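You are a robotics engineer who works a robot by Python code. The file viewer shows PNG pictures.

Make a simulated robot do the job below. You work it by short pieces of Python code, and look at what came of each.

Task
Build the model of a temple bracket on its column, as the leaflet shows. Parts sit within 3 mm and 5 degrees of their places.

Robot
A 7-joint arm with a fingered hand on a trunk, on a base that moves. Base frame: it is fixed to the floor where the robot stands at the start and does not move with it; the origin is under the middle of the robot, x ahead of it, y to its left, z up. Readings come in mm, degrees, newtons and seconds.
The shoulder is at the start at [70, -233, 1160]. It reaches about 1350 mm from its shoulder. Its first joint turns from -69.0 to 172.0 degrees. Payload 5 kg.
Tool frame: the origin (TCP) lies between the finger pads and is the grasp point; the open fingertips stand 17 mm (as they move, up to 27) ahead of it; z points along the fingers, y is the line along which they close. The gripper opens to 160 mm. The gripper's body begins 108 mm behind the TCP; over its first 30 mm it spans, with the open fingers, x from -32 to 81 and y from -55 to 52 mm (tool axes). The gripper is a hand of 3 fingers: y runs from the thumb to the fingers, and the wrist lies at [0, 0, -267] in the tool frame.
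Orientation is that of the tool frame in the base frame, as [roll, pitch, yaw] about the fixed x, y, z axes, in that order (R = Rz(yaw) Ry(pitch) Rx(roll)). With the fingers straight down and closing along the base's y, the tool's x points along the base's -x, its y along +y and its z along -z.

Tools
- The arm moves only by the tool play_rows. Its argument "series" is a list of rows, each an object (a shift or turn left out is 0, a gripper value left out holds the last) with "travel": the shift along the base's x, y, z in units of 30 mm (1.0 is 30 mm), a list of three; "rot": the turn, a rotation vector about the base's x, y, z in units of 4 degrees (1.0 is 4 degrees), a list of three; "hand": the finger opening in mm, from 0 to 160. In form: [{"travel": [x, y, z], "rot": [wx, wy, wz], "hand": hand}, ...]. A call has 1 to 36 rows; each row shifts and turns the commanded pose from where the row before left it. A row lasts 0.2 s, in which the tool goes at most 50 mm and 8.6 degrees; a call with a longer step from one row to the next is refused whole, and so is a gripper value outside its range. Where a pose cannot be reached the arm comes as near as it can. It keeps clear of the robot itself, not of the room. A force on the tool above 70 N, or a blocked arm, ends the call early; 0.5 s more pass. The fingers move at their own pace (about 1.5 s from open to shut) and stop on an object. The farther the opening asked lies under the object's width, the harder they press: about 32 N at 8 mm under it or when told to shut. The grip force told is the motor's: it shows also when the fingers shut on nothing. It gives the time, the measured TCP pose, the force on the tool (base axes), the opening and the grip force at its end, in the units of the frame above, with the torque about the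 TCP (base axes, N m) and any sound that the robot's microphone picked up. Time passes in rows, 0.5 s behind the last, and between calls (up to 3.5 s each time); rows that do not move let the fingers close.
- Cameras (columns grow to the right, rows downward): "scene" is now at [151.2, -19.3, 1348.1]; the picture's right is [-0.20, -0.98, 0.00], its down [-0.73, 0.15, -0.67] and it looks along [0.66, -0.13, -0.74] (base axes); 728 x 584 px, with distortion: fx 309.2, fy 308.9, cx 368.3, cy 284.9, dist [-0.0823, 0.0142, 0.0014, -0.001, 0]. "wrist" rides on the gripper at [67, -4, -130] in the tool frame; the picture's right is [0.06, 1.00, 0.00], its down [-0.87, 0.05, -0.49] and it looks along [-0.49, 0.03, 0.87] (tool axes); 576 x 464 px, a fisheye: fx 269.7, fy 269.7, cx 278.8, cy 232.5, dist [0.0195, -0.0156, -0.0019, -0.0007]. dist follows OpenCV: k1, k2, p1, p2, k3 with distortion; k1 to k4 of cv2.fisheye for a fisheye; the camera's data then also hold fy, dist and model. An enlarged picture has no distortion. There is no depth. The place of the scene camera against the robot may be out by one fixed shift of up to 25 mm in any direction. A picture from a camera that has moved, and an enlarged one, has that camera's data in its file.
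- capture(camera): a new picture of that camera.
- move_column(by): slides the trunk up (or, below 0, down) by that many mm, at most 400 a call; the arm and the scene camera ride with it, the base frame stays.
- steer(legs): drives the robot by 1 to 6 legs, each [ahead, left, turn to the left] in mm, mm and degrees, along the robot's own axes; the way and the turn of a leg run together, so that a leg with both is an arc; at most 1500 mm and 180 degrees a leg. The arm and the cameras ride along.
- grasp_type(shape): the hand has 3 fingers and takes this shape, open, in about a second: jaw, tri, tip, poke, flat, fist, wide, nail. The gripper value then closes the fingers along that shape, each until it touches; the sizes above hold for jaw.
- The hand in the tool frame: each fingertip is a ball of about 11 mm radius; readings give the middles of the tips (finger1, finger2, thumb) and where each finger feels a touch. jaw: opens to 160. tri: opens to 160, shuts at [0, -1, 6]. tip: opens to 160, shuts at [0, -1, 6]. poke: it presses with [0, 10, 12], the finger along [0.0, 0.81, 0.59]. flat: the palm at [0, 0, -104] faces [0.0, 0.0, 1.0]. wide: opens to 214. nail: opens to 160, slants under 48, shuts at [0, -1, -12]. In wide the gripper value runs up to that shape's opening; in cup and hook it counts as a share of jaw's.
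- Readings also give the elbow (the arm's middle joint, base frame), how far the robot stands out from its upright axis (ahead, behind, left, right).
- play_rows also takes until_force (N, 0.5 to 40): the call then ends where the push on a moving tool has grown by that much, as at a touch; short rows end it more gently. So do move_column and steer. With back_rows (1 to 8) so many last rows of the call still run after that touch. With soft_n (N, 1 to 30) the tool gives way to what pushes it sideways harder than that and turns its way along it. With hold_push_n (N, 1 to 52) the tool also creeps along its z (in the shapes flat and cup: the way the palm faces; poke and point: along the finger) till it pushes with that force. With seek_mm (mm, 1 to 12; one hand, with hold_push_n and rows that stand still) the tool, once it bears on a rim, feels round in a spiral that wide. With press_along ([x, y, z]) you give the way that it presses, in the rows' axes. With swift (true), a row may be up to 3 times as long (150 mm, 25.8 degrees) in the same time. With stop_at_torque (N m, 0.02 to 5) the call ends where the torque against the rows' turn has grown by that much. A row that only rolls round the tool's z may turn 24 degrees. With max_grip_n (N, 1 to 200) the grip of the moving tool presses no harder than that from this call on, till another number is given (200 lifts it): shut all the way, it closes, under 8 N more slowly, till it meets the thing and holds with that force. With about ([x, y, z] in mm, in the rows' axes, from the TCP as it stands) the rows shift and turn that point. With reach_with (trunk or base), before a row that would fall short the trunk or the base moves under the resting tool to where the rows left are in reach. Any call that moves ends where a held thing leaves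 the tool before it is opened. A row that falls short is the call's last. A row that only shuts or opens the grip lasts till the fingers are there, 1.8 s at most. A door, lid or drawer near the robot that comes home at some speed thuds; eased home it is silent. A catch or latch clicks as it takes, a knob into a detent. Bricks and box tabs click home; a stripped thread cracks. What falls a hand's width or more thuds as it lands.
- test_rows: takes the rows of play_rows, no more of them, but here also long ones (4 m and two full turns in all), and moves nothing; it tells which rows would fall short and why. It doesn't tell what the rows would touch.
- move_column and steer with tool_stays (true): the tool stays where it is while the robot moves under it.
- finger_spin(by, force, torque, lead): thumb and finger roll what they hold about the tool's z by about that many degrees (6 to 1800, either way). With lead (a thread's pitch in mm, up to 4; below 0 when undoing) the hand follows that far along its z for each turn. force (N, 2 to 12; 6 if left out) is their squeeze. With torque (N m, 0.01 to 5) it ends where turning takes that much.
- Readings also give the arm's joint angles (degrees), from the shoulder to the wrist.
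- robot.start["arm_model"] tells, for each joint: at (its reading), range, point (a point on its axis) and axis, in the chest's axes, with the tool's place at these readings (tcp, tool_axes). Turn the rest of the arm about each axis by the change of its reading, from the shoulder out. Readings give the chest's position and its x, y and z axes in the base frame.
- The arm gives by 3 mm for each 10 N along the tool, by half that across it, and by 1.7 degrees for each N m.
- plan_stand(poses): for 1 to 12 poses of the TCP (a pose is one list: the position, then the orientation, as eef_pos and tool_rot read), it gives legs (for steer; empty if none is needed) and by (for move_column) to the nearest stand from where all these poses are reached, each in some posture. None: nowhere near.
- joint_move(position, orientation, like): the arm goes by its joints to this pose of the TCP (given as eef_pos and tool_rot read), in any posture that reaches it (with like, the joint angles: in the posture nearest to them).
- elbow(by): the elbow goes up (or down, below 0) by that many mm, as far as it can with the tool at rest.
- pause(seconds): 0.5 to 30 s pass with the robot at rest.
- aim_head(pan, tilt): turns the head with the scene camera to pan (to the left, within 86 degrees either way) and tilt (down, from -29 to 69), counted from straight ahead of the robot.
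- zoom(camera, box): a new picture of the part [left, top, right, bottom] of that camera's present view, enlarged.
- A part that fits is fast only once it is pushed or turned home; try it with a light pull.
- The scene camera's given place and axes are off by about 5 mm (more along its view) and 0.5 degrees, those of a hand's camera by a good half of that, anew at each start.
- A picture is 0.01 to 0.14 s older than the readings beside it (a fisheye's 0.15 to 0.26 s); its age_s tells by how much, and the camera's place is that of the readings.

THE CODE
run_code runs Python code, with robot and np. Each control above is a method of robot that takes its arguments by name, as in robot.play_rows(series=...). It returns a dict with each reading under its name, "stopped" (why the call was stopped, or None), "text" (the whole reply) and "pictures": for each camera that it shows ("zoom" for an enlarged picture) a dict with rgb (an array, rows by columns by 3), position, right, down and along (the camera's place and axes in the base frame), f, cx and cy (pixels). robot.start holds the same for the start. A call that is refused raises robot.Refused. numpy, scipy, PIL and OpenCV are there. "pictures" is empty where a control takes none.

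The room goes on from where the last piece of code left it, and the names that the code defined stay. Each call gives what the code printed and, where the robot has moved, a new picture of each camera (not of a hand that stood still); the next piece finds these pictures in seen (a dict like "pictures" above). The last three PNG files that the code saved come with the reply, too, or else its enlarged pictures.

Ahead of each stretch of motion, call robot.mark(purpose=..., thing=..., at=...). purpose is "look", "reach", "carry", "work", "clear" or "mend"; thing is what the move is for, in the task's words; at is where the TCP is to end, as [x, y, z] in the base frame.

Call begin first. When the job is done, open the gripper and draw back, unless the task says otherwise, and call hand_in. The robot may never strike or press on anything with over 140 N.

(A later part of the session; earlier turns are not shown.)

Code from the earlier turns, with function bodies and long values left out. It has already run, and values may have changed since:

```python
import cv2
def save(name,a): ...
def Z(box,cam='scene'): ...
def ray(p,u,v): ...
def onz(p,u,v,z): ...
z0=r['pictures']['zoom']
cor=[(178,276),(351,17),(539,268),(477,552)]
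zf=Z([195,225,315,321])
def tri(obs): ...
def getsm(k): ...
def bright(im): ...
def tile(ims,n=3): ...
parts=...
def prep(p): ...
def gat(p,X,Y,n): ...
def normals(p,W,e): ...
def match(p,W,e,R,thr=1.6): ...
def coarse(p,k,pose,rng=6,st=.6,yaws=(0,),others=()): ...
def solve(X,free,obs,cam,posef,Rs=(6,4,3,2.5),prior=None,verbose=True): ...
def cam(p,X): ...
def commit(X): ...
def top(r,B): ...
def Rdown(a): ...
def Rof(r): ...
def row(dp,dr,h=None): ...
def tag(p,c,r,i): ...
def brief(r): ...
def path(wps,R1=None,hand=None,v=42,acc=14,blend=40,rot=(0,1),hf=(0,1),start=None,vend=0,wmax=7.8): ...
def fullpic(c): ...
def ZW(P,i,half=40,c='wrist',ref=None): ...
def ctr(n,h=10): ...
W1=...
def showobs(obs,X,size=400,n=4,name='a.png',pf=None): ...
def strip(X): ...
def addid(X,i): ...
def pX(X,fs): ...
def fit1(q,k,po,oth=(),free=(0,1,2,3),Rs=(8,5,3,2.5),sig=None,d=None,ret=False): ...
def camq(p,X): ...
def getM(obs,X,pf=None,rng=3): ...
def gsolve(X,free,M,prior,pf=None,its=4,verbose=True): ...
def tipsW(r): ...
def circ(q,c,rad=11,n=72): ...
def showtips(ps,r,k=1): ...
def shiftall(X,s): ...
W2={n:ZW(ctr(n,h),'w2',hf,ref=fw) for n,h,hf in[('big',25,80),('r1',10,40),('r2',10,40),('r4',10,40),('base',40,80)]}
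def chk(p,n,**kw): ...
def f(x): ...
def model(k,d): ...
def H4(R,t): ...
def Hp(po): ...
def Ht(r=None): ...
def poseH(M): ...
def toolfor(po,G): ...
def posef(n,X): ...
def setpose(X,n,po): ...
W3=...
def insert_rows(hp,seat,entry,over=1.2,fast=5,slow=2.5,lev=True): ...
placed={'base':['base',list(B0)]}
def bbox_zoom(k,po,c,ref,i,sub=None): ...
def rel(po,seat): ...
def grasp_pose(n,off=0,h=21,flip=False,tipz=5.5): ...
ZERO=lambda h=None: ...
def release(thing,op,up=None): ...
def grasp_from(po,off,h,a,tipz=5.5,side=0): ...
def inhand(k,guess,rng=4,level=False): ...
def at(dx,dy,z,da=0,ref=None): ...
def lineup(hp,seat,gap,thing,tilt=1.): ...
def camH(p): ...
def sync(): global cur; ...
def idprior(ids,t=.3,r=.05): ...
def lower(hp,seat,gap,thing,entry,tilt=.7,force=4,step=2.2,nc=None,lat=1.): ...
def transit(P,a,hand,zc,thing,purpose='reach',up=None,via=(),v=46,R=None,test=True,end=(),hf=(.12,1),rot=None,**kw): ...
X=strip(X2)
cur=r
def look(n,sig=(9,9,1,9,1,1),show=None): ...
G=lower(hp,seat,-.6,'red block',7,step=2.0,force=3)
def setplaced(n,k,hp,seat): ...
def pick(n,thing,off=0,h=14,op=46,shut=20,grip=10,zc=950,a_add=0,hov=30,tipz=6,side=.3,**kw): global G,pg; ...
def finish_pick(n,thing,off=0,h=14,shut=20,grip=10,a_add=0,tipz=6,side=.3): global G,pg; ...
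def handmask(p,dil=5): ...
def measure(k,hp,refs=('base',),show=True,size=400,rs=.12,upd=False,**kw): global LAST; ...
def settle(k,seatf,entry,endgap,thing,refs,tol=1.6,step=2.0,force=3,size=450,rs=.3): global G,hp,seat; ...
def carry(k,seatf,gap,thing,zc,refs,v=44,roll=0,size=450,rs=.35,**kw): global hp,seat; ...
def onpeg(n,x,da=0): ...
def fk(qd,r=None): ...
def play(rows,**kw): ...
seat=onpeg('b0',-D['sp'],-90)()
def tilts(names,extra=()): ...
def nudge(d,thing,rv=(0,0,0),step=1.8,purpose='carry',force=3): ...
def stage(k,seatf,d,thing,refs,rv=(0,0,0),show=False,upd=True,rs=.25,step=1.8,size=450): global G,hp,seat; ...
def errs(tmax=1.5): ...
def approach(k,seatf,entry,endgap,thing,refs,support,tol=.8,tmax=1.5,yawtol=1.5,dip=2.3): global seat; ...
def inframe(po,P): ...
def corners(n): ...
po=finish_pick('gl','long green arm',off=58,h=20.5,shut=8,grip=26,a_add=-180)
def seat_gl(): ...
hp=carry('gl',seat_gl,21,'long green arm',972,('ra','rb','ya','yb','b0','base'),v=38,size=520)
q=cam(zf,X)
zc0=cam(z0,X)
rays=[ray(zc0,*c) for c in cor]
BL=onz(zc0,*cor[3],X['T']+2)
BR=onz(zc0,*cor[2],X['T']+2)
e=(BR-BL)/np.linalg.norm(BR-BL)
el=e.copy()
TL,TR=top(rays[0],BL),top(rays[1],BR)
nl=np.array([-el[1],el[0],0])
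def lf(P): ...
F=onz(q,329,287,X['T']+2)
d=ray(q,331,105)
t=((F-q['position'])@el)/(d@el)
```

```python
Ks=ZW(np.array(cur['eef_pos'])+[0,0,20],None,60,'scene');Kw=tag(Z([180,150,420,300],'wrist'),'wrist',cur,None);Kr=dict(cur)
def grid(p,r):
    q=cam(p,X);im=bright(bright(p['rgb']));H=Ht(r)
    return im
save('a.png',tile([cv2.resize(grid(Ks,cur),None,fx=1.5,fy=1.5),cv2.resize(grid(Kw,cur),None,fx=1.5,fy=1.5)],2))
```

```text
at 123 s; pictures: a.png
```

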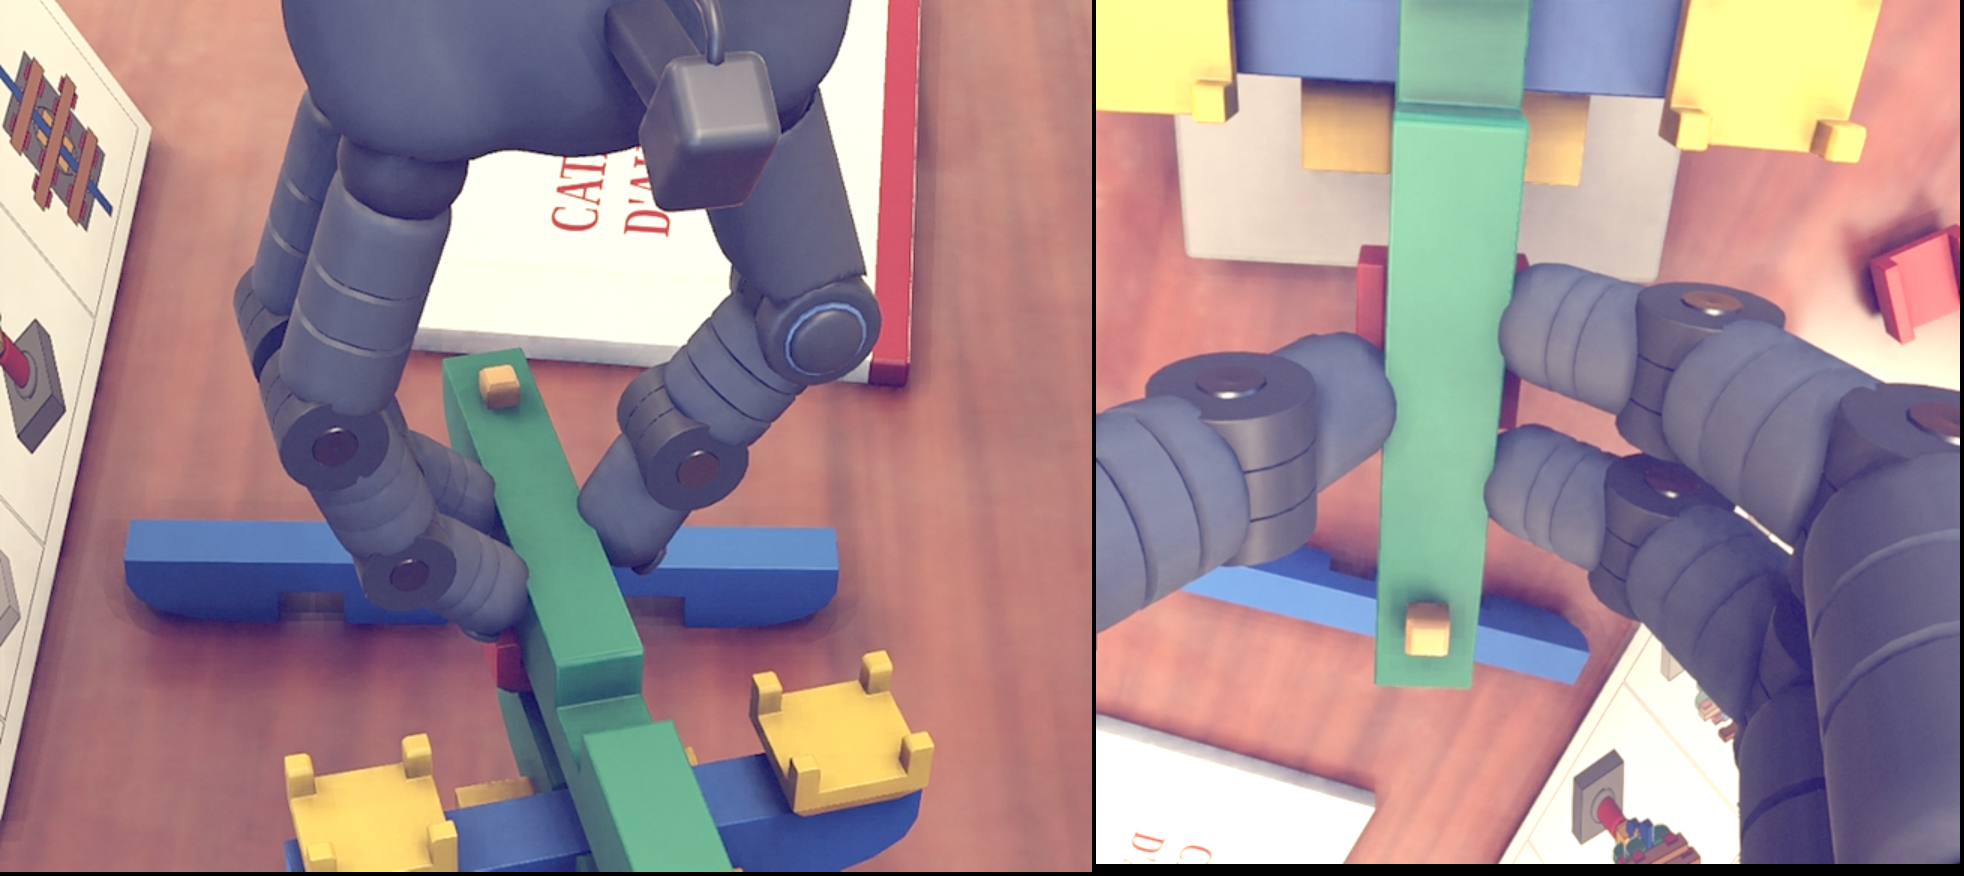

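```python
Hi=np.linalg.inv(Ht(Kr));qs=cam(Ks,X);qw=cam(Kw,X)
for nm,a,b in [('f1 distal',(408,574),(1712,302)),('f1 mid',(335,447),(1945,418)),('th distal',(698,468),(1231,381))]:
    P,e_=tri([(qs,a[0]/1.5,a[1]/1.5),(qw,(b[0]-1096)/1.5,b[1]/1.5)]);print(nm,(Hi@np.r_[P,1])[:3],e_,'radius',47/1.5*np.linalg.norm(P-qs['position'])/qs['f'])
placed['gl']=['gl',[hp[0],hp[1],seat[2],hp[3]]]
robot.mark(purpose='clear',thing='long green arm',at=(np.array(cur['eef_pos'])+[0,0,-1]).tolist())
r=play([row([0,0,-1.0],[0,0,0]),ZERO(30)])
g=measure('gl',placed['gl'][1],refs=('rb','ya','yb','b0','base'),rs=.25,upd=True);rel(g,seat_gl())
```

```text
f1 distal [ 25.93  38.17 -10.75] [0.09 0.09] radius 10.256030932899764
f1 mid [ 26.76  53.39 -48.43] [0.26 0.26] radius 9.796850887301307
th distal [ 11.93 -31.19 -16.83] [0.31 0.31] radius 10.622752048818286
t 124.0 pos [632.94, -139.22, 928.82] rot [178.494, -0.641, -177.029] miss [-1.51, -0.51, 0.35] [0.02, 0.14, -0.06] F [0.9, -0.2, 0.3]  M [0.0, 0.0, 0.01] w 28.8 grip 0.1 stopped: None
   tips [[14.5, 25.0, 6.0], [-15.1, 24.8, 5.8], [-0.2, -25.9, 5.3]] touch None j [125.3, 34.4, -119.4, 122.7, -66.5, 20.3, 82.2] {}
pose [575.85, -141.1, 901.64, 2.81, 0.16, -0.07] sd [0.16, 0.19, 0.19, 0.05, 0.4, 0.08]
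  views H/w:268:0.34 Rrb/w:103:0.76 Rya/w:190:0.82 Ryb/w:189:0.79 Rb0/w:53:0.29 Rbase/w:89:0.48 H/s:390:0.29 Rrb/s:124:0.40 Rya/s:241:0.32 Ryb/s:241:0.33 Rb0/s:172:0.23 Rbase/s:136:0.30 wrist err [0.84, 0.43, -0.33, 0.09, 0.13, 0.04]
  refs moved {'rb': [-0.08, -0.24, -0.03], 'ya': [-0.03, 0.01, 0.04], 'yb': [-0.09, 0.04, 0.02], 'b0': [-0.07, -0.02, 0.01]}
  off its place (model axes) [0.17, -0.26, 0.55] yaw -0.16 tilt [0.16, -0.07]
at 124 s; pictures: scene, wrist, a.png
```

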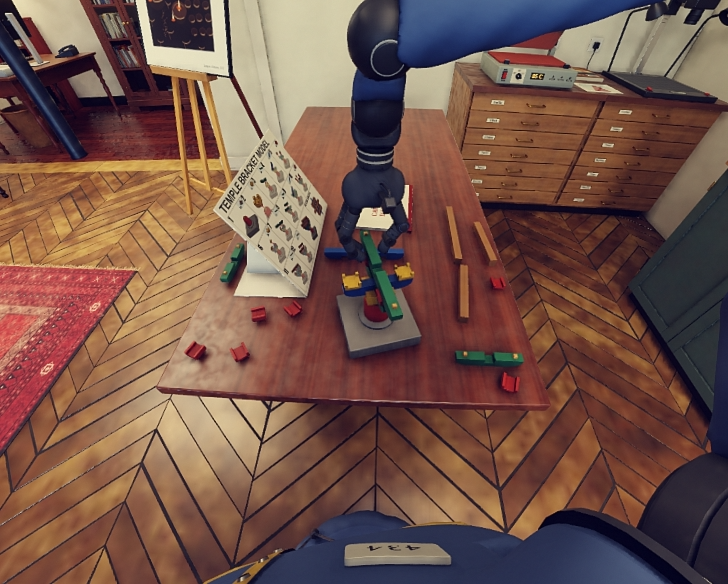

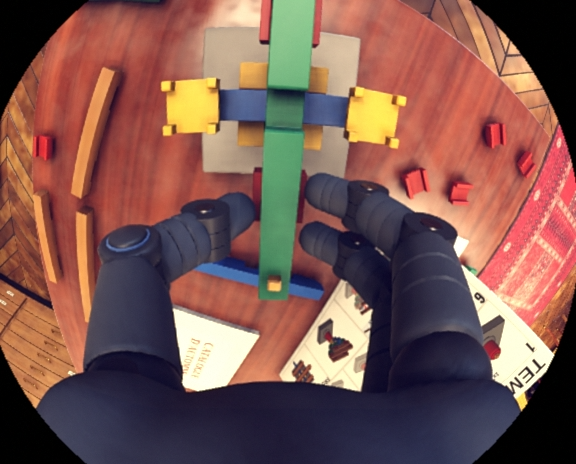

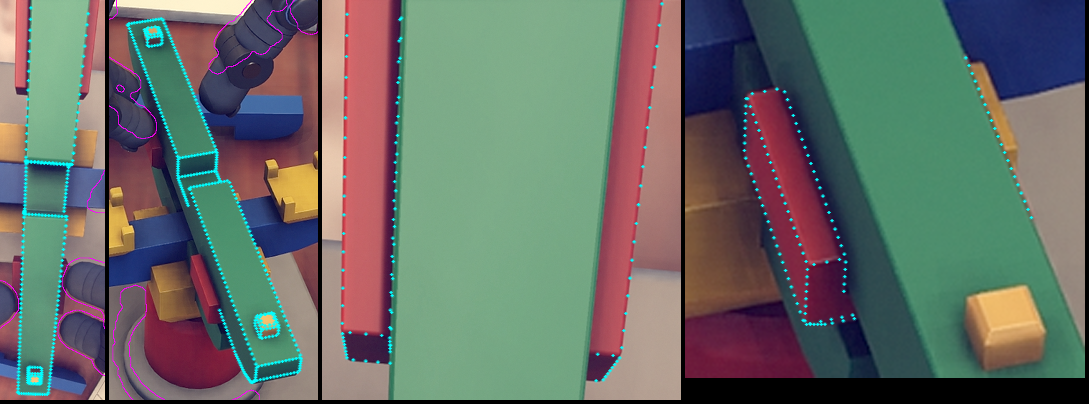

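```python
placed['gl'][1]=list(g[:4])
k,po=parts['g2'];a=po[3];P=grasp_from(po,29,21.5,a,tipz=6,side=.3)
def LF(al,off,z): return np.r_[(BL+el*al+nl*off)[:2],z]
hov=P+nl*14+[0,0,42];p0=np.array(cur['eef_pos'])
wps=[np.r_[p0[:2],995],[595,110,985],LF(-90,255,880),LF(110,250,850),hov]
rows=path(wps,Rdown(a),hand=32,hf=(.1,1),v=44,acc=11,blend=70,rot=(.08,.6))
print(len(rows),robot.test_rows(series=rows)['text'])
pts=p0+np.cumsum([np.array(w['travel'])*30 for w in rows],0);print(np.array([lf(p) for p in pts]).round().tolist())
robot.mark(purpose='reach',thing='short green arm',at=hov.tolist())
r=play(rows);pg=look('g2',show='c.png');print(r['elbow'],[lf(p).round() for p in fk(r['joint angles'],r)[2][3:]])
```

```text
21 every row is in reach
fingertips at the last pose, as now bent (base frame): [[867.0, 246.0, 804.0], [897.0, 239.0, 804.0], [870.0, 193.0, 805.0]]
[[-21.0, -163.0, 936.0], [-22.0, -161.0, 954.0], [-27.0, -149.0, 978.0], [-40.0, -116.0, 992.0], [-55.0, -78.0, 991.0], [-71.0, -39.0, 990.0], [-86.0, -1.0, 988.0], [-100.0, 38.0, 984.0], [-108.0, 78.0, 975.0], [-108.0, 116.0, 959.0], [-104.0, 152.0, 939.0], [-99.0, 188.0, 918.0], [-89.0, 222.0, 898.0], [-62.0, 247.0, 880.0], [-22.0, 253.0, 870.0], [19.0, 252.0, 864.0], [60.0, 251.0, 857.0], [96.0, 248.0, 845.0], [119.0, 245.0, 829.0], [130.0, 241.0, 816.0], [134.0, 240.0, 810.0]]
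t 128.8 pos [876.56, 219.58, 810.54] rot [179.975, -0.056, 166.341] miss [0.6, 2.37, 0.57] [0.04, 0.05, -0.28] F [0.6, 1.1, 0.4]  M [-0.01, 0.04, -0.01] w 31.6 grip 0.0 stopped: None
   tips [[14.1, 26.2, 7.0], [-15.6, 26.3, 6.3], [1.4, -27.9, 4.8]] touch None j [106.9, -10.3, -123.5, 62.2, -64.2, 31.1, 88.4] {}
g2 seen at [0.36, 0.14, 0.14, -0.05] 448 0.45
[599.2, -99.8, 1297.2] [array([ -59., -134., 1298.]), array([  81.,  243., 1159.]), array([ 130.,  242., 1079.]), array([ 130.,  242., 1024.])]
at 129 s; pictures: scene, wrist, c.png
```

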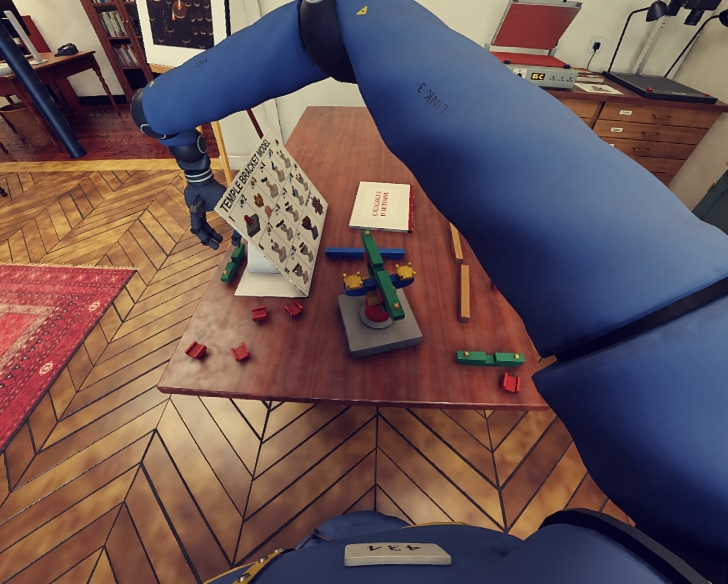

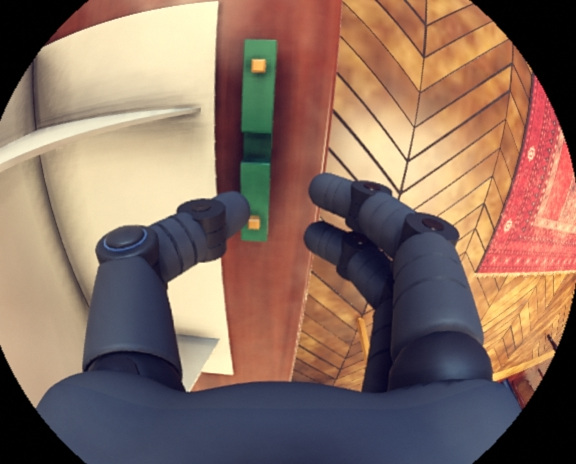

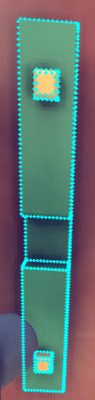

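```python
P=grasp_from(pg,29,21.8,pg[3],side=.3,tipz=6)
robot.mark(purpose='reach',thing='short green arm',at=P.tolist())
r=play(path([P+[0,0,30],P],Rdown(pg[3]),v=12,acc=6,blend=10,rot=(0,.5))+[ZERO(8)],max_grip_n=20)
G,po=inhand('gs',pg)
```

```text
t 131.2 pos [872.64, 202.54, 768.5] rot [-179.929, 0.006, 166.336] miss [-0.44, -1.17, 0.09] [-0.07, 0.01, -0.23] F [0.2, -0.1, 0.3]  M [0.02, 0.0, -0.03] w 16.6 grip 20.0 stopped: None
   tips [[14.3, 18.1, 6.6], [-15.5, 18.6, 5.8], [-0.1, -18.5, 4.4]] touch [[15.1, 10.1, 5.9], [-15.0, 10.5, 5.9], [0.1, -9.9, 4.6]] j [104.3, -8.5, -123.6, 64.1, -62.9, 27.6, 88.8] {}
in hand: pose [843.76, 209.27, 740.37, -13.57, -0.23, -0.15] in tool [29.66 -0.25 28.13] n 313 med 0.20 sd [0.12, 0.29, 0.24, 0.08, 0.68, 0.33]
at 131 s; pictures: scene, wrist, c.png
```

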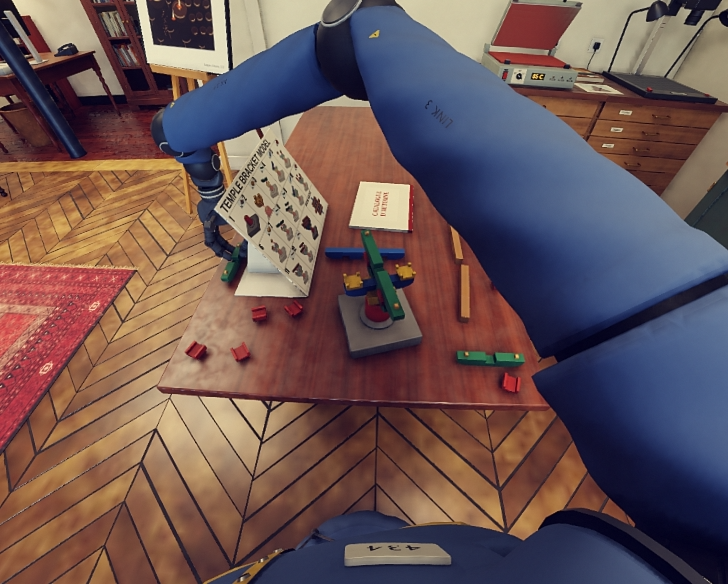

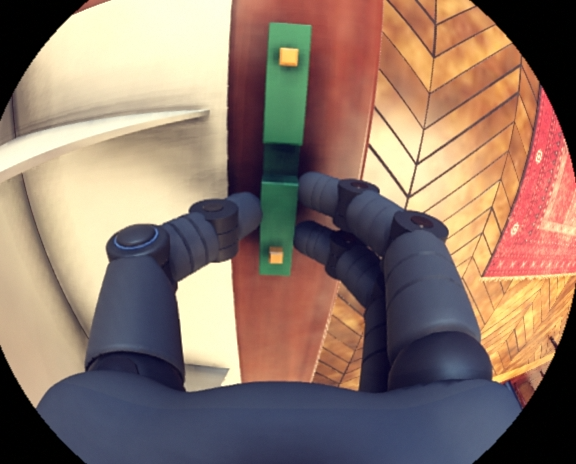

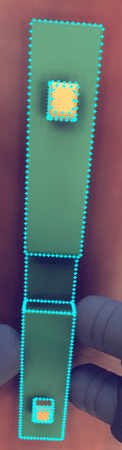

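```python
def seat_y(n):
    def f():
        y=np.array(placed[n][1]);gl=np.array(placed['gl'][1]);c=at(0,54*(1 if n=='yb' else -1),0,0,gl)
        return np.array([*(y[:2]*.7+c[:2]*.3),gl[2],gl[3]])
    return f
sf=seat_y('yb');seat=sf();P,R=toolfor(seat+[0,0,17,0],G);p0=np.array(cur['eef_pos'])
wps=[p0+[0,0,35],LF(115,250,850),LF(-90,255,880),[595,110,985],np.r_[P[0],P[1]+8,985],P]
rows=path(wps,R,v=42,acc=10,blend=70,rot=(.4,.85))
print(len(rows),robot.test_rows(series=rows)['text'])
robot.mark(purpose='carry',thing='short green arm',at=P.tolist())
r=play(rows)
RF=('yb','gl','ya','b0','base')
hp=measure('gs',poseH(Ht()@G),refs=RF,rs=.3,upd=True,rng=3,size=520);seat=sf();rel(hp,seat)
```

```text
21 every row is in reach
fingertips at the last pose, as now bent (base frame): [[587.0, -69.0, 940.0], [617.0, -67.0, 940.0], [603.0, -105.0, 942.0]]
t 135.8 pos [602.99, -87.89, 946.23] rot [179.867, -0.162, -177.056] miss [0.41, -2.43, -0.47] [-0.03, 0.02, 0.23] F [0.1, 0.8, 0.1]  M [-0.03, -0.02, -0.01] w 16.0 grip 19.8 stopped: None
   tips [[14.3, 18.1, 6.6], [-15.5, 18.6, 5.8], [-0.1, -18.5, 4.4]] touch [[14.2, 9.9, 6.0], [-15.4, 10.3, 5.6], [0.7, -10.1, 3.7]] j [123.8, 30.3, -112.3, 125.0, -69.9, 21.0, 89.6] {}
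pose [573.28, -88.85, 918.78, 3.24, -1.32, -0.26] sd [0.17, 0.13, 0.18, 0.06, 0.26, 0.13]
  views H/w:308:0.49 Ryb/w:64:0.49 Rgl/w:327:0.32 Rya/w:193:0.51 Rb0/w:75:0.26 Rbase/w:75:0.33 H/s:441:0.37 Ryb/s:114:0.78 Rgl/s:394:0.30 Rya/s:240:0.41 Rb0/s:148:0.26 Rbase/s:135:0.34 wrist err [0.3, 1.24, 1.17, -0.04, 0.18, 0.17]
  refs moved {'yb': [-0.04, -0.14, -0.15], 'gl': [-0.16, -0.04, 0.02], 'ya': [-0.1, 0.03, 0.02], 'b0': [-0.02, -0.04, 0.03]}
  off its place (model axes) [0.38, -1.72, 17.14] yaw 0.42 tilt [-1.32, -0.26]
at 136 s; pictures: scene, wrist, a.png
```

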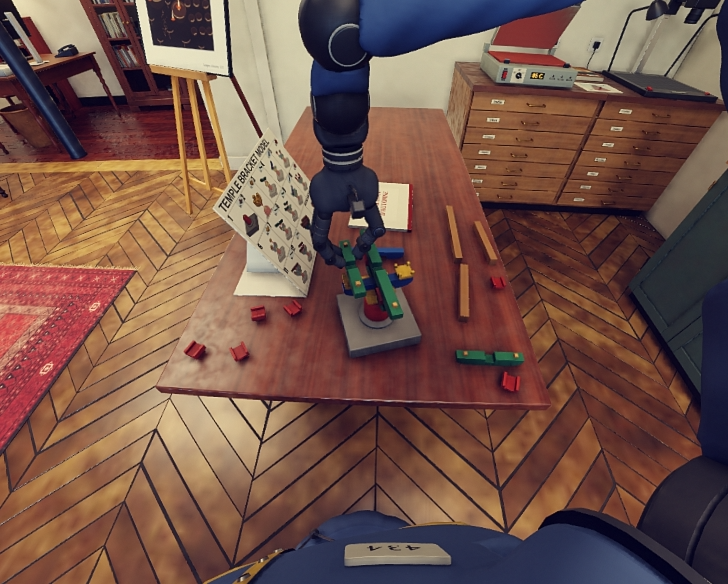

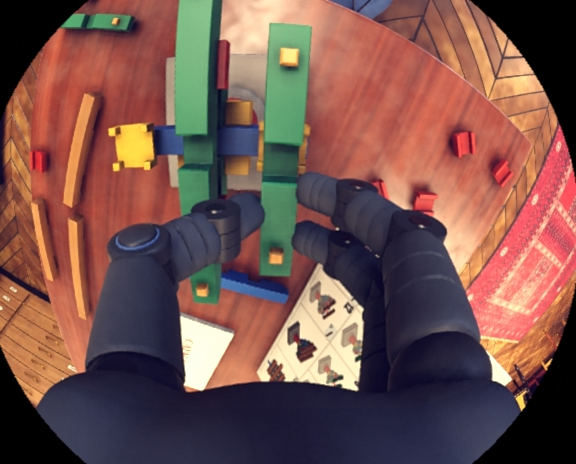

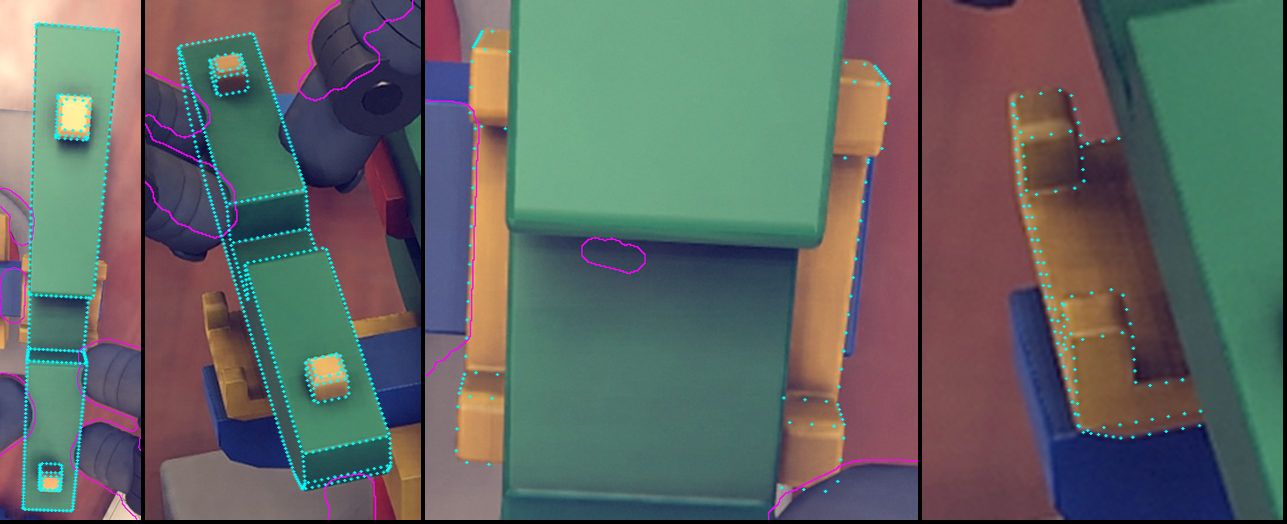

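```python
ok=approach('gs',sf,8,.7,'short green arm',RF,['b0'],tol=.7,tmax=1.0,yawtol=.8,dip=2.8)
```

```text
t 136.8 pos [603.15, -85.11, 939.42] rot [178.963, 0.288, -177.415] miss [0.52, 2.0, 0.45] [0.0, -0.46, 0.06] F [0.9, -0.7, -0.1]  M [-0.02, 0.0, 0.0] w 16.0 grip 19.4 stopped: None
   tips [[14.3, 18.1, 6.6], [-15.5, 18.6, 5.8], [-0.1, -18.5, 4.4]] touch [[14.9, 9.8, 6.1], [-15.0, 9.9, 5.7], [-0.5, -10.2, 3.6]] j [123.1, 30.8, -112.3, 125.4, -69.2, 19.9, 90.3] {}
pose [573.26, -86.64, 911.66, 2.73, -0.25, -0.56] sd [0.16, 0.13, 0.18, 0.06, 0.27, 0.13]
  views H/w:318:0.45 Ryb/w:88:0.60 Rgl/w:330:0.25 Rya/w:189:0.46 Rb0/w:76:0.22 Rbase/w:56:0.65 H/s:437:0.33 Ryb/s:120:0.53 Rgl/s:423:0.36 Rya/s:238:0.31 Rb0/s:153:0.25 Rbase/s:135:0.40 wrist err [-0.04, 0.32, 1.03, -0.19, 0.2, 0.0]
  refs moved {'yb': [-0.07, 0.13, 0.04], 'gl': [-0.02, 0.04, 0.03], 'ya': [0.01, -0.06, 0.02], 'b0': [-0.01, 0.01, 0.01]}
  off its place (model axes) [0.53, 0.38, 10.01] yaw -0.13 tilt [-0.25, -0.56]
t 137.7 pos [602.17, -86.52, 934.31] rot [179.081, 0.118, -177.348] miss [-0.72, -1.25, -0.3] [-0.13, 0.16, -0.02] F [0.7, 0.6, -0.3]  M [-0.03, -0.01, -0.01] w 16.0 grip 20.3 stopped: None
   tips [[14.3, 18.1, 6.6], [-15.5, 18.6, 5.8], [-0.1, -18.5, 4.4]] touch [[15.0, 10.5, 6.2], [-15.6, 9.5, 5.6], [0.2, -10.4, 4.5]] j [122.7, 30.9, -112.4, 125.5, -69.1, 19.4, 90.4] {}
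pose [573.08, -87.17, 906.24, 2.71, -0.25, -0.59] sd [0.16, 0.14, 0.19, 0.06, 0.28, 0.14]
  views H/w:308:0.71 Ryb/w:84:0.90 Rgl/w:321:0.32 Rya/w:192:0.45 Rb0/w:70:0.26 Rbase/w:52:0.88 H/s:442:0.42 Ryb/s:136:0.65 Rgl/s:434:0.38 Rya/s:240:0.34 Rb0/s:154:0.25 Rbase/s:135:0.39 wrist err [0.44, 0.93, 1.63, -0.11, 0.0, -0.03]
  refs moved {'yb': [-0.07, -0.05, 0.32], 'gl': [-0.02, 0.02, -0.02], 'ya': [-0.0, 0.02, 0.02], 'b0': [-0.03, 0.01, -0.0]}
  off its place (model axes) [0.32, -0.14, 4.59] yaw -0.15 tilt [-0.25, -0.59]
   b0 [0.12, -0.11, 0.27, -0.16, -0.45, 0.18] 143 155
t 138.7 pos [601.86, -85.2, 930.51] rot [179.034, 0.019, -177.416] miss [-0.21, 1.28, 0.09] [0.04, 0.1, -0.07] F [-0.8, -0.9, -0.8]  M [0.0, -0.02, -0.02] w 16.0 grip 19.9 stopped: None
   tips [[14.3, 18.1, 6.6], [-15.5, 18.6, 5.8], [-0.1, -18.5, 4.4]] touch [[15.0, 9.4, 6.3], [-14.9, 9.2, 5.8], [0.4, -10.3, 3.5]] j [122.3, 30.8, -112.5, 125.6, -69.1, 19.1, 90.4] {}
pose [572.47, -86.72, 903.32, 2.72, -0.5, -0.47] sd [0.15, 0.14, 0.17, 0.06, 0.29, 0.13]
  views H/w:309:0.33 Ryb/w:95:0.57 Rgl/w:320:0.27 Rya/w:189:0.49 Rb0/w:72:0.21 Rbase/w:49:0.29 H/s:428:0.39 Ryb/s:142:0.57 Rgl/s:439:0.32 Rya/s:239:0.24 Rb0/s:155:0.24 Rbase/s:135:0.42 wrist err [0.06, 0.14, 0.94, -0.04, 0.02, -0.02]
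  refs moved {'yb': [0.03, 0.12, 0.42], 'gl': [0.03, -0.01, -0.02], 'ya': [0.04, -0.01, -0.07], 'b0': [0.0, 0.0, -0.0]}
  off its place (model axes) [-0.31, 0.26, 1.65] yaw -0.12 tilt [-0.5, -0.47]
   b0 [0.13, -0.04, 0.26, -0.13, -0.42, 0.18] 142 158
at 139 s; pictures: scene, wrist, a.png
```

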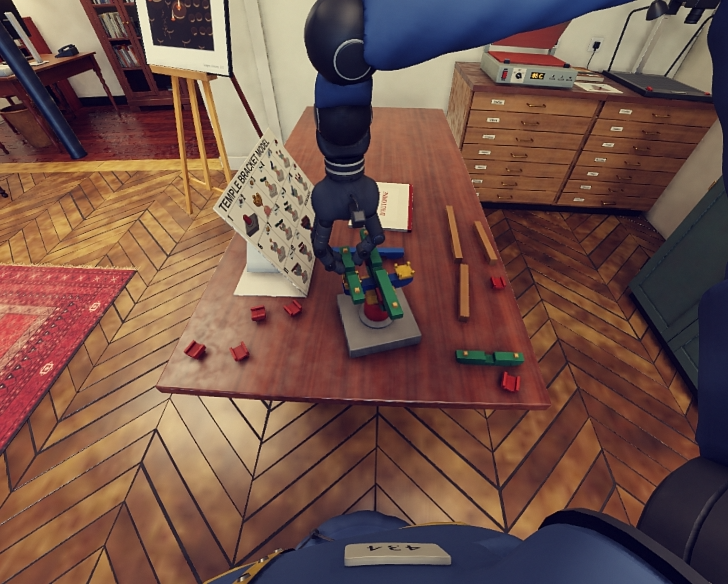

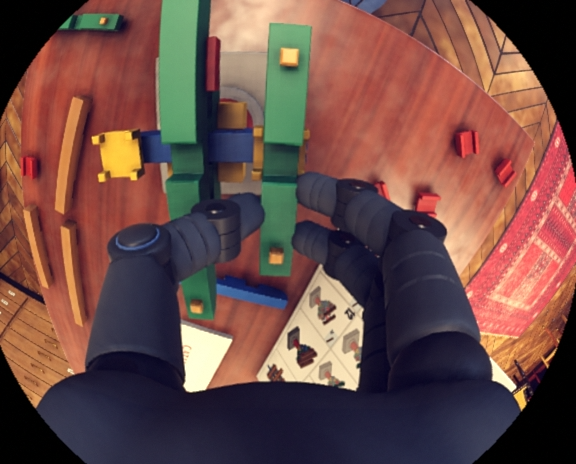

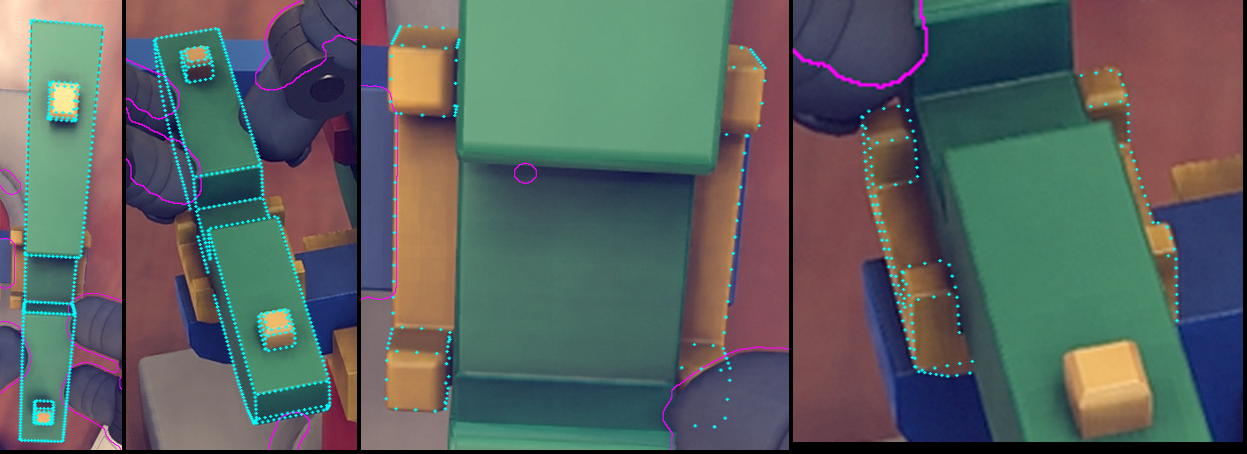

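```python
def laydown(n,k,thing,d,op,refs,sf):
    robot.mark(purpose='clear',thing=thing,at=(np.array(cur['eef_pos'])+d).tolist())
    play(([row(d,[0,0,0])] if np.linalg.norm(d)>.3 else [])+[ZERO(op)])
    s_=sf();g=measure(k,[hp[0],hp[1],s_[2],hp[3]],refs=refs,rs=.25,upd=True);rel(g,sf());placed[n]=[k,list(g[:4])];return g
g=laydown('gL','gs','short green arm',np.array([.1,0,-1.3]),27,RF,sf);_=tilts(['b0','gl'])
```

```text
t 140.2 pos [602.88, -85.23, 930.24] rot [178.907, 0.128, -177.355] miss [0.92, -0.03, 1.03] [0.13, -0.1, 0.06] F [0.3, -0.2, 0.4]  M [-0.01, -0.02, 0.03] w 26.3 grip 0.1 stopped: None
   tips [[14.8, 24.1, 7.3], [-15.8, 24.3, 5.9], [0.0, -24.9, 5.2]] touch None j [122.2, 30.8, -112.5, 125.5, -69.0, 19.0, 90.4] {}
pose [572.95, -86.78, 902.06, 2.74, 0.14, -0.08] sd [0.15, 0.13, 0.17, 0.05, 0.26, 0.13]
  views H/w:357:0.26 Ryb/w:98:0.68 Rgl/w:323:0.24 Rya/w:191:0.51 Rb0/w:78:0.26 Rbase/w:48:0.21 H/s:488:0.28 Ryb/s:141:0.49 Rgl/s:444:0.31 Rya/s:241:0.23 Rb0/s:155:0.21 Rbase/s:135:0.40 wrist err [-0.11, 0.49, -0.58, -0.08, 0.12, -0.09]
  refs moved {'yb': [-0.11, 0.09, 0.35], 'gl': [-0.02, -0.02, -0.01], 'ya': [0.15, -0.01, 0.08], 'b0': [0.06, -0.03, 0.12]}
  off its place (model axes) [0.24, 0.12, 0.35] yaw -0.09 tilt [0.14, -0.08]
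   b0 [0.1, -0.03, 0.22, -0.13, -0.44, 0.23] 142 153
   gl [0.14, 0.12, 0.19, 0.01, 0.11, -0.1] 345 446
at 140 s; pictures: scene, wrist, a.png
```

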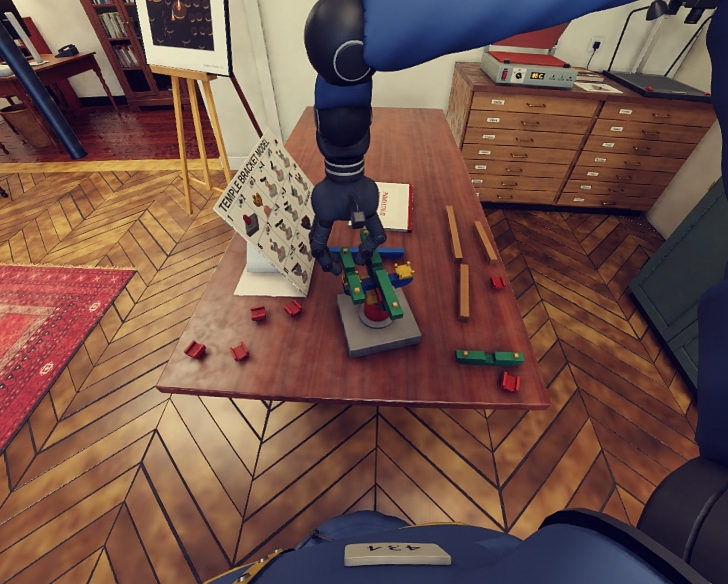

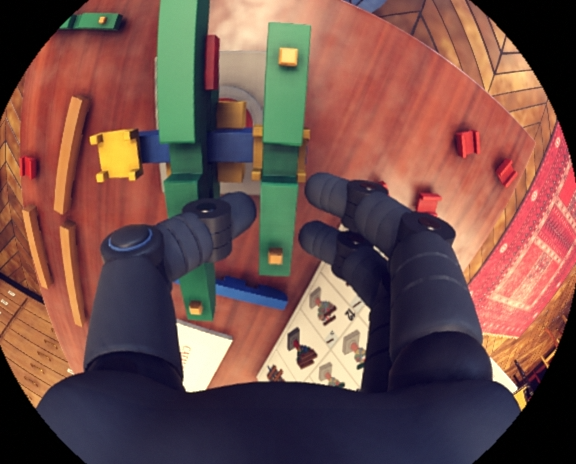

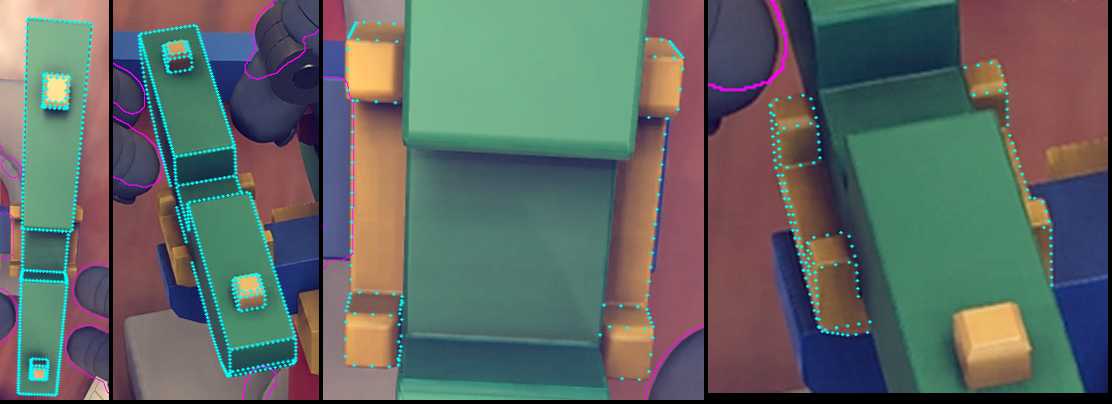

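```python
robot.mark(purpose='clear',thing='short green arm',at=(np.array(cur['eef_pos'])+[0,0,220]).tolist())
cur=robot.move_column(by=220);sync();print(cur['eef_pos'],cur['tool_rot'],cur['chest position'],cur['stopped'])
k,po=parts['g1'];a=po[3];P=grasp_from(po,29,21.8,a,tipz=6,side=.3);hov=P+[0,0,38]
rows=path([np.r_[P[:2],900],hov],Rdown(a),hand=32,v=44,acc=11,blend=70,rot=(0,.85))
t=robot.test_rows(series=rows)['text'];print(len(rows),t)
_=tilts(['base','gl','gL','ya','rb','b0'])
```

```text
[602.24, -86.03, 1149.0] [179.023, 0.099, -177.468] [6.1, -4.5, 1376.7] None
15 every row is in reach
fingertips at the last pose, as now bent (base frame): [[408.0, -335.0, 799.0], [415.0, -306.0, 800.0], [459.0, -332.0, 801.0]]
   base [-0.05, 0.32, -0.06, -0.06, 0.47, 0.47] 126 132
   gl [0.06, 0.14, 0.01, 0.03, 0.15, -0.19] 421 480
   gL [0.03, 0.17, -0.07, 0.04, 0.3, -0.14] 387 469
   ya [-0.01, 0.12, -0.05, -0.04, -0.15, -0.3] 194 216
   rb [-0.03, -0.07, 0.0, 0.16, -0.73, -0.23] 93 124
   b0 [0.06, -0.2, 0.06, -0.36, -0.44, 0.75] 148 158
at 144 s; pictures: scene, wrist, 849_zoom.png, 850_zoom.png, 851_zoom.png
```

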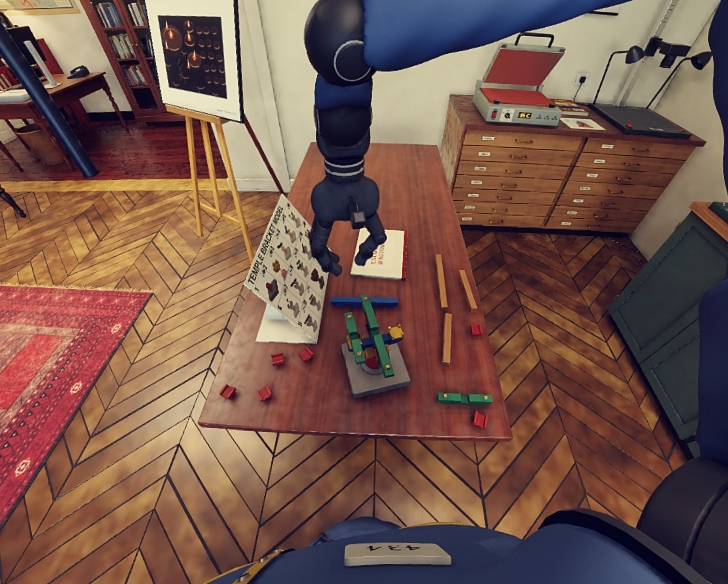

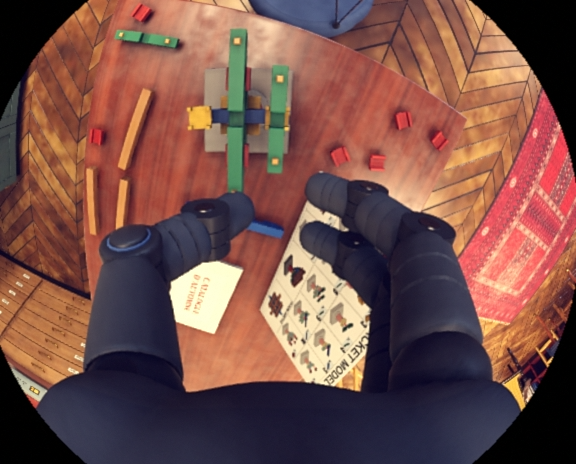

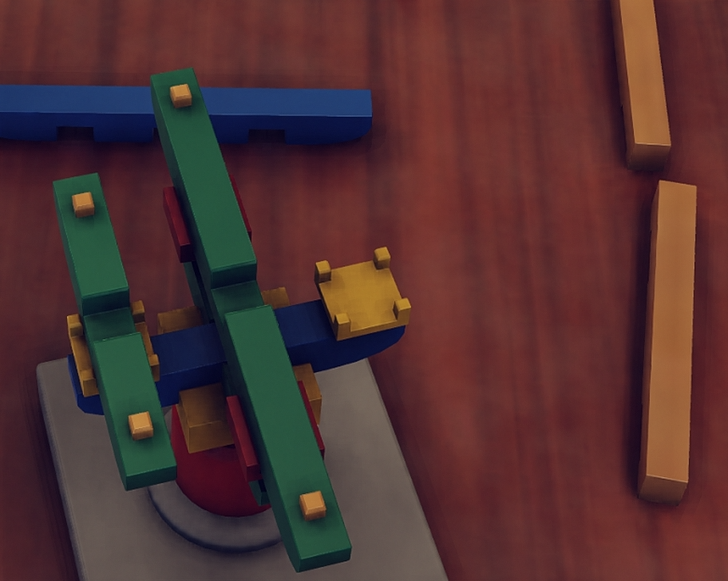

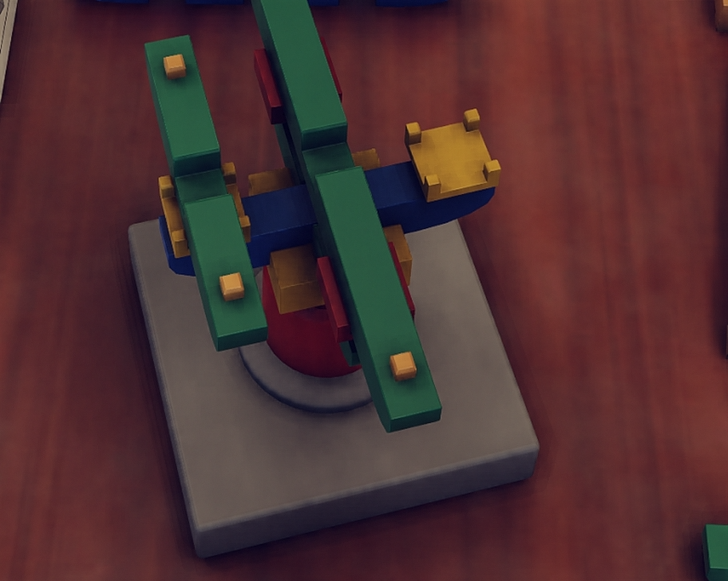

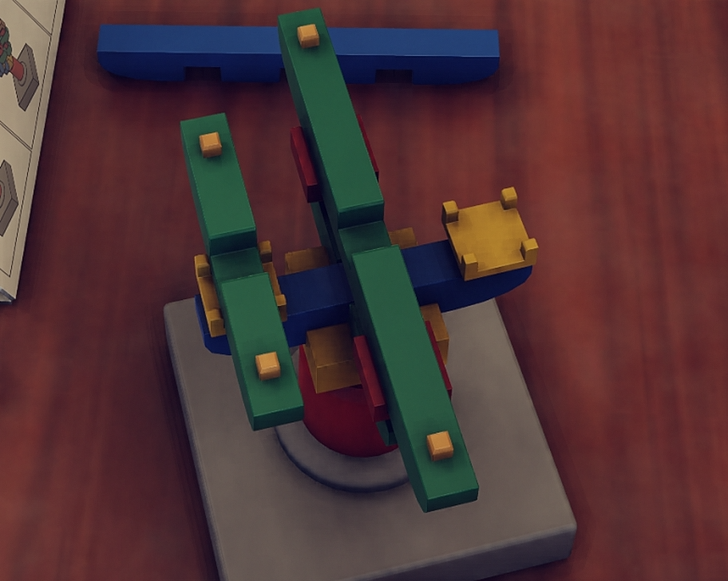

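```python
robot.mark(purpose='reach',thing='short green arm',at=hov.tolist())
r=play(rows)
po=finish_pick('g1','short green arm',off=29,h=21.5,shut=8,grip=20)
p0=np.array(cur['eef_pos'])
for da in (180,0):
    P,R=toolfor(seat_y('ya')()+[0,0,17,da],G)
    rows=path([np.r_[p0[:2]+[5,0],900],[500,-270,985],np.r_[P[:2],985],P],R,v=40,acc=10,blend=70,rot=(.15,.85))
    print(da,P,len(rows),robot.test_rows(series=rows)['text'])
```

```text
t 147.0 pos [436.39, -327.42, 806.62] rot [179.842, -0.081, -104.619] miss [1.7, -0.42, 0.35] [-0.04, 0.17, 0.09] F [-0.3, 0.0, 0.2]  M [-0.02, 0.01, -0.01] w 31.7 grip 0.1 stopped: None
   tips [[14.2, 26.1, 7.3], [-15.1, 27.1, 7.6], [-0.3, -27.2, 4.7]] touch None j [91.7, 59.9, -126.8, 135.8, -63.4, -23.9, -5.5] {}
g1 seen at [2.12, -0.62, -1.61, -0.04] 361 0.35
t 149.1 pos [435.42, -325.47, 765.78] rot [179.772, -0.031, -104.573] miss [-1.41, 2.16, -0.58] [0.03, 0.23, 0.17] F [-0.8, 0.2, -0.1]  M [0.06, 0.01, -0.02] w 18.7 grip 19.8 stopped: None
   tips [[15.1, 17.6, 5.6], [-15.3, 18.0, 5.2], [-0.8, -19.2, 4.6]] touch [[15.0, 9.5, 5.6], [-15.1, 10.2, 5.0], [0.9, -10.3, 4.0]] j [84.8, 59.9, -123.7, 132.6, -61.9, -27.0, -8.6] {}
in hand: pose [428.36, -354.49, 739.9, 76.07, 0.48, -0.6] in tool [29.85 -0.57 25.89] n 315 med 0.21 sd [0.28, 0.12, 0.24, 0.08, 0.65, 0.33]
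180 [ 548.51 -196.73  944.27] 24 every row is in reach
fingertips at the last pose, as now bent (base frame): [[564.0, -215.0, 938.0], [534.0, -216.0, 939.0], [547.0, -179.0, 940.0]]
0 [ 608.66 -193.06  944.27] 18 every row is in reach
fingertips at the last pose, as now bent (base frame): [[592.0, -177.0, 939.0], [622.0, -175.0, 939.0], [609.0, -213.0, 941.0]]
at 149 s; pictures: scene, wrist, c.png
```

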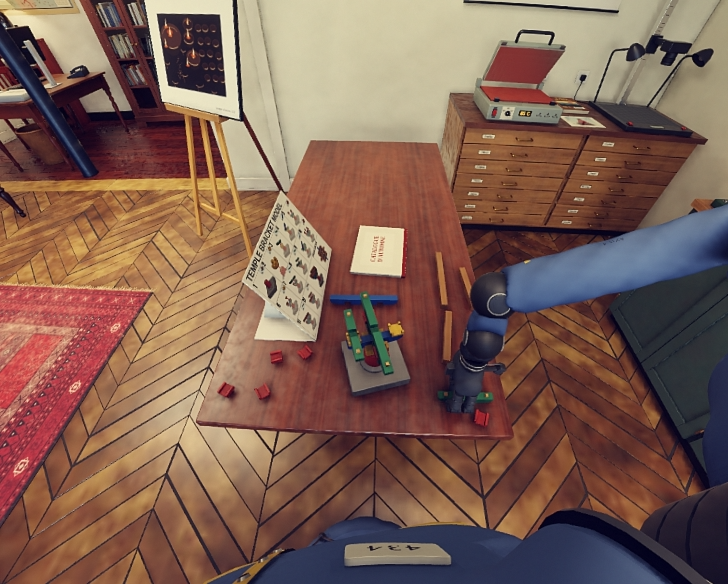

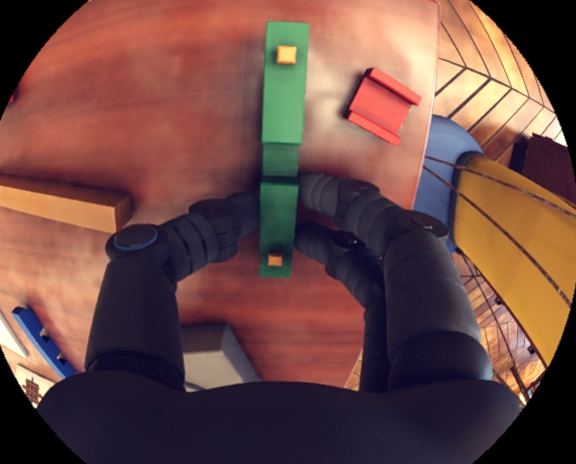

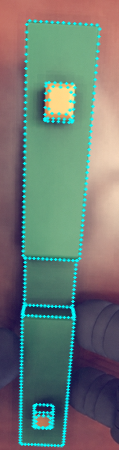

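```python
sf0=seat_y('ya');sf=lambda:sf0()+[0,0,0,180]
seat=sf();P,R=toolfor(list(seat+[0,0,17,0])+[.8,0],G)
rows=path([np.r_[p0[:2]+[5,0],900],[500,-270,985],np.r_[P[:2],985],P],R,v=40,acc=10,blend=70,rot=(.1,.88))
robot.mark(purpose='carry',thing='short green arm',at=P.tolist())
r=play(rows)
RF=('ya','gl','gL','b0','base')
hp=measure('gs',poseH(Ht()@G),refs=RF,rs=.3,upd=True,rng=3,size=520);seat=sf();rel(hp,seat)
```

```text
t 153.9 pos [550.31, -196.64, 944.52] rot [179.896, -0.521, 1.994] miss [1.82, -0.27, 0.24] [0.44, 0.12, -0.2] F [0.1, 0.1, 0.0]  M [0.0, 0.03, -0.03] w 18.7 grip 19.8 stopped: None
   tips [[15.1, 17.6, 5.6], [-15.3, 18.0, 5.2], [-0.8, -19.2, 4.6]] touch [[15.1, 9.6, 6.4], [-15.4, 9.8, 5.2], [-0.4, -9.7, 3.3]] j [103.5, 42.5, -117.3, 132.3, -70.2, -5.3, -95.4] {}
pose [578.48, -195.2, 919.98, -176.96, -0.89, -0.34] sd [0.17, 0.21, 0.24, 0.08, 0.46, 0.23]
  views H/w:316:0.61 Rya/w:84:0.79 Rgl/w:299:0.28 RgL/w:368:0.31 Rb0/w:59:0.35 Rbase/w:58:0.33 H/s:267:0.56 Rgl/s:439:0.25 RgL/s:470:0.33 Rb0/s:138:0.36 Rbase/s:133:0.27 wrist err [-1.18, -0.62, 0.49, 0.2, 0.17, 0.12]
  refs moved {'ya': [-0.31, -0.02, -0.05], 'gl': [0.01, 0.11, 0.0], 'gL': [-0.16, -0.02, 0.02], 'b0': [-0.08, -0.12, 0.07]}
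  off its place (model axes) [0.09, -0.33, 18.25] yaw 0.21 tilt [-0.89, -0.34]
at 154 s; pictures: scene, wrist, a.png
```

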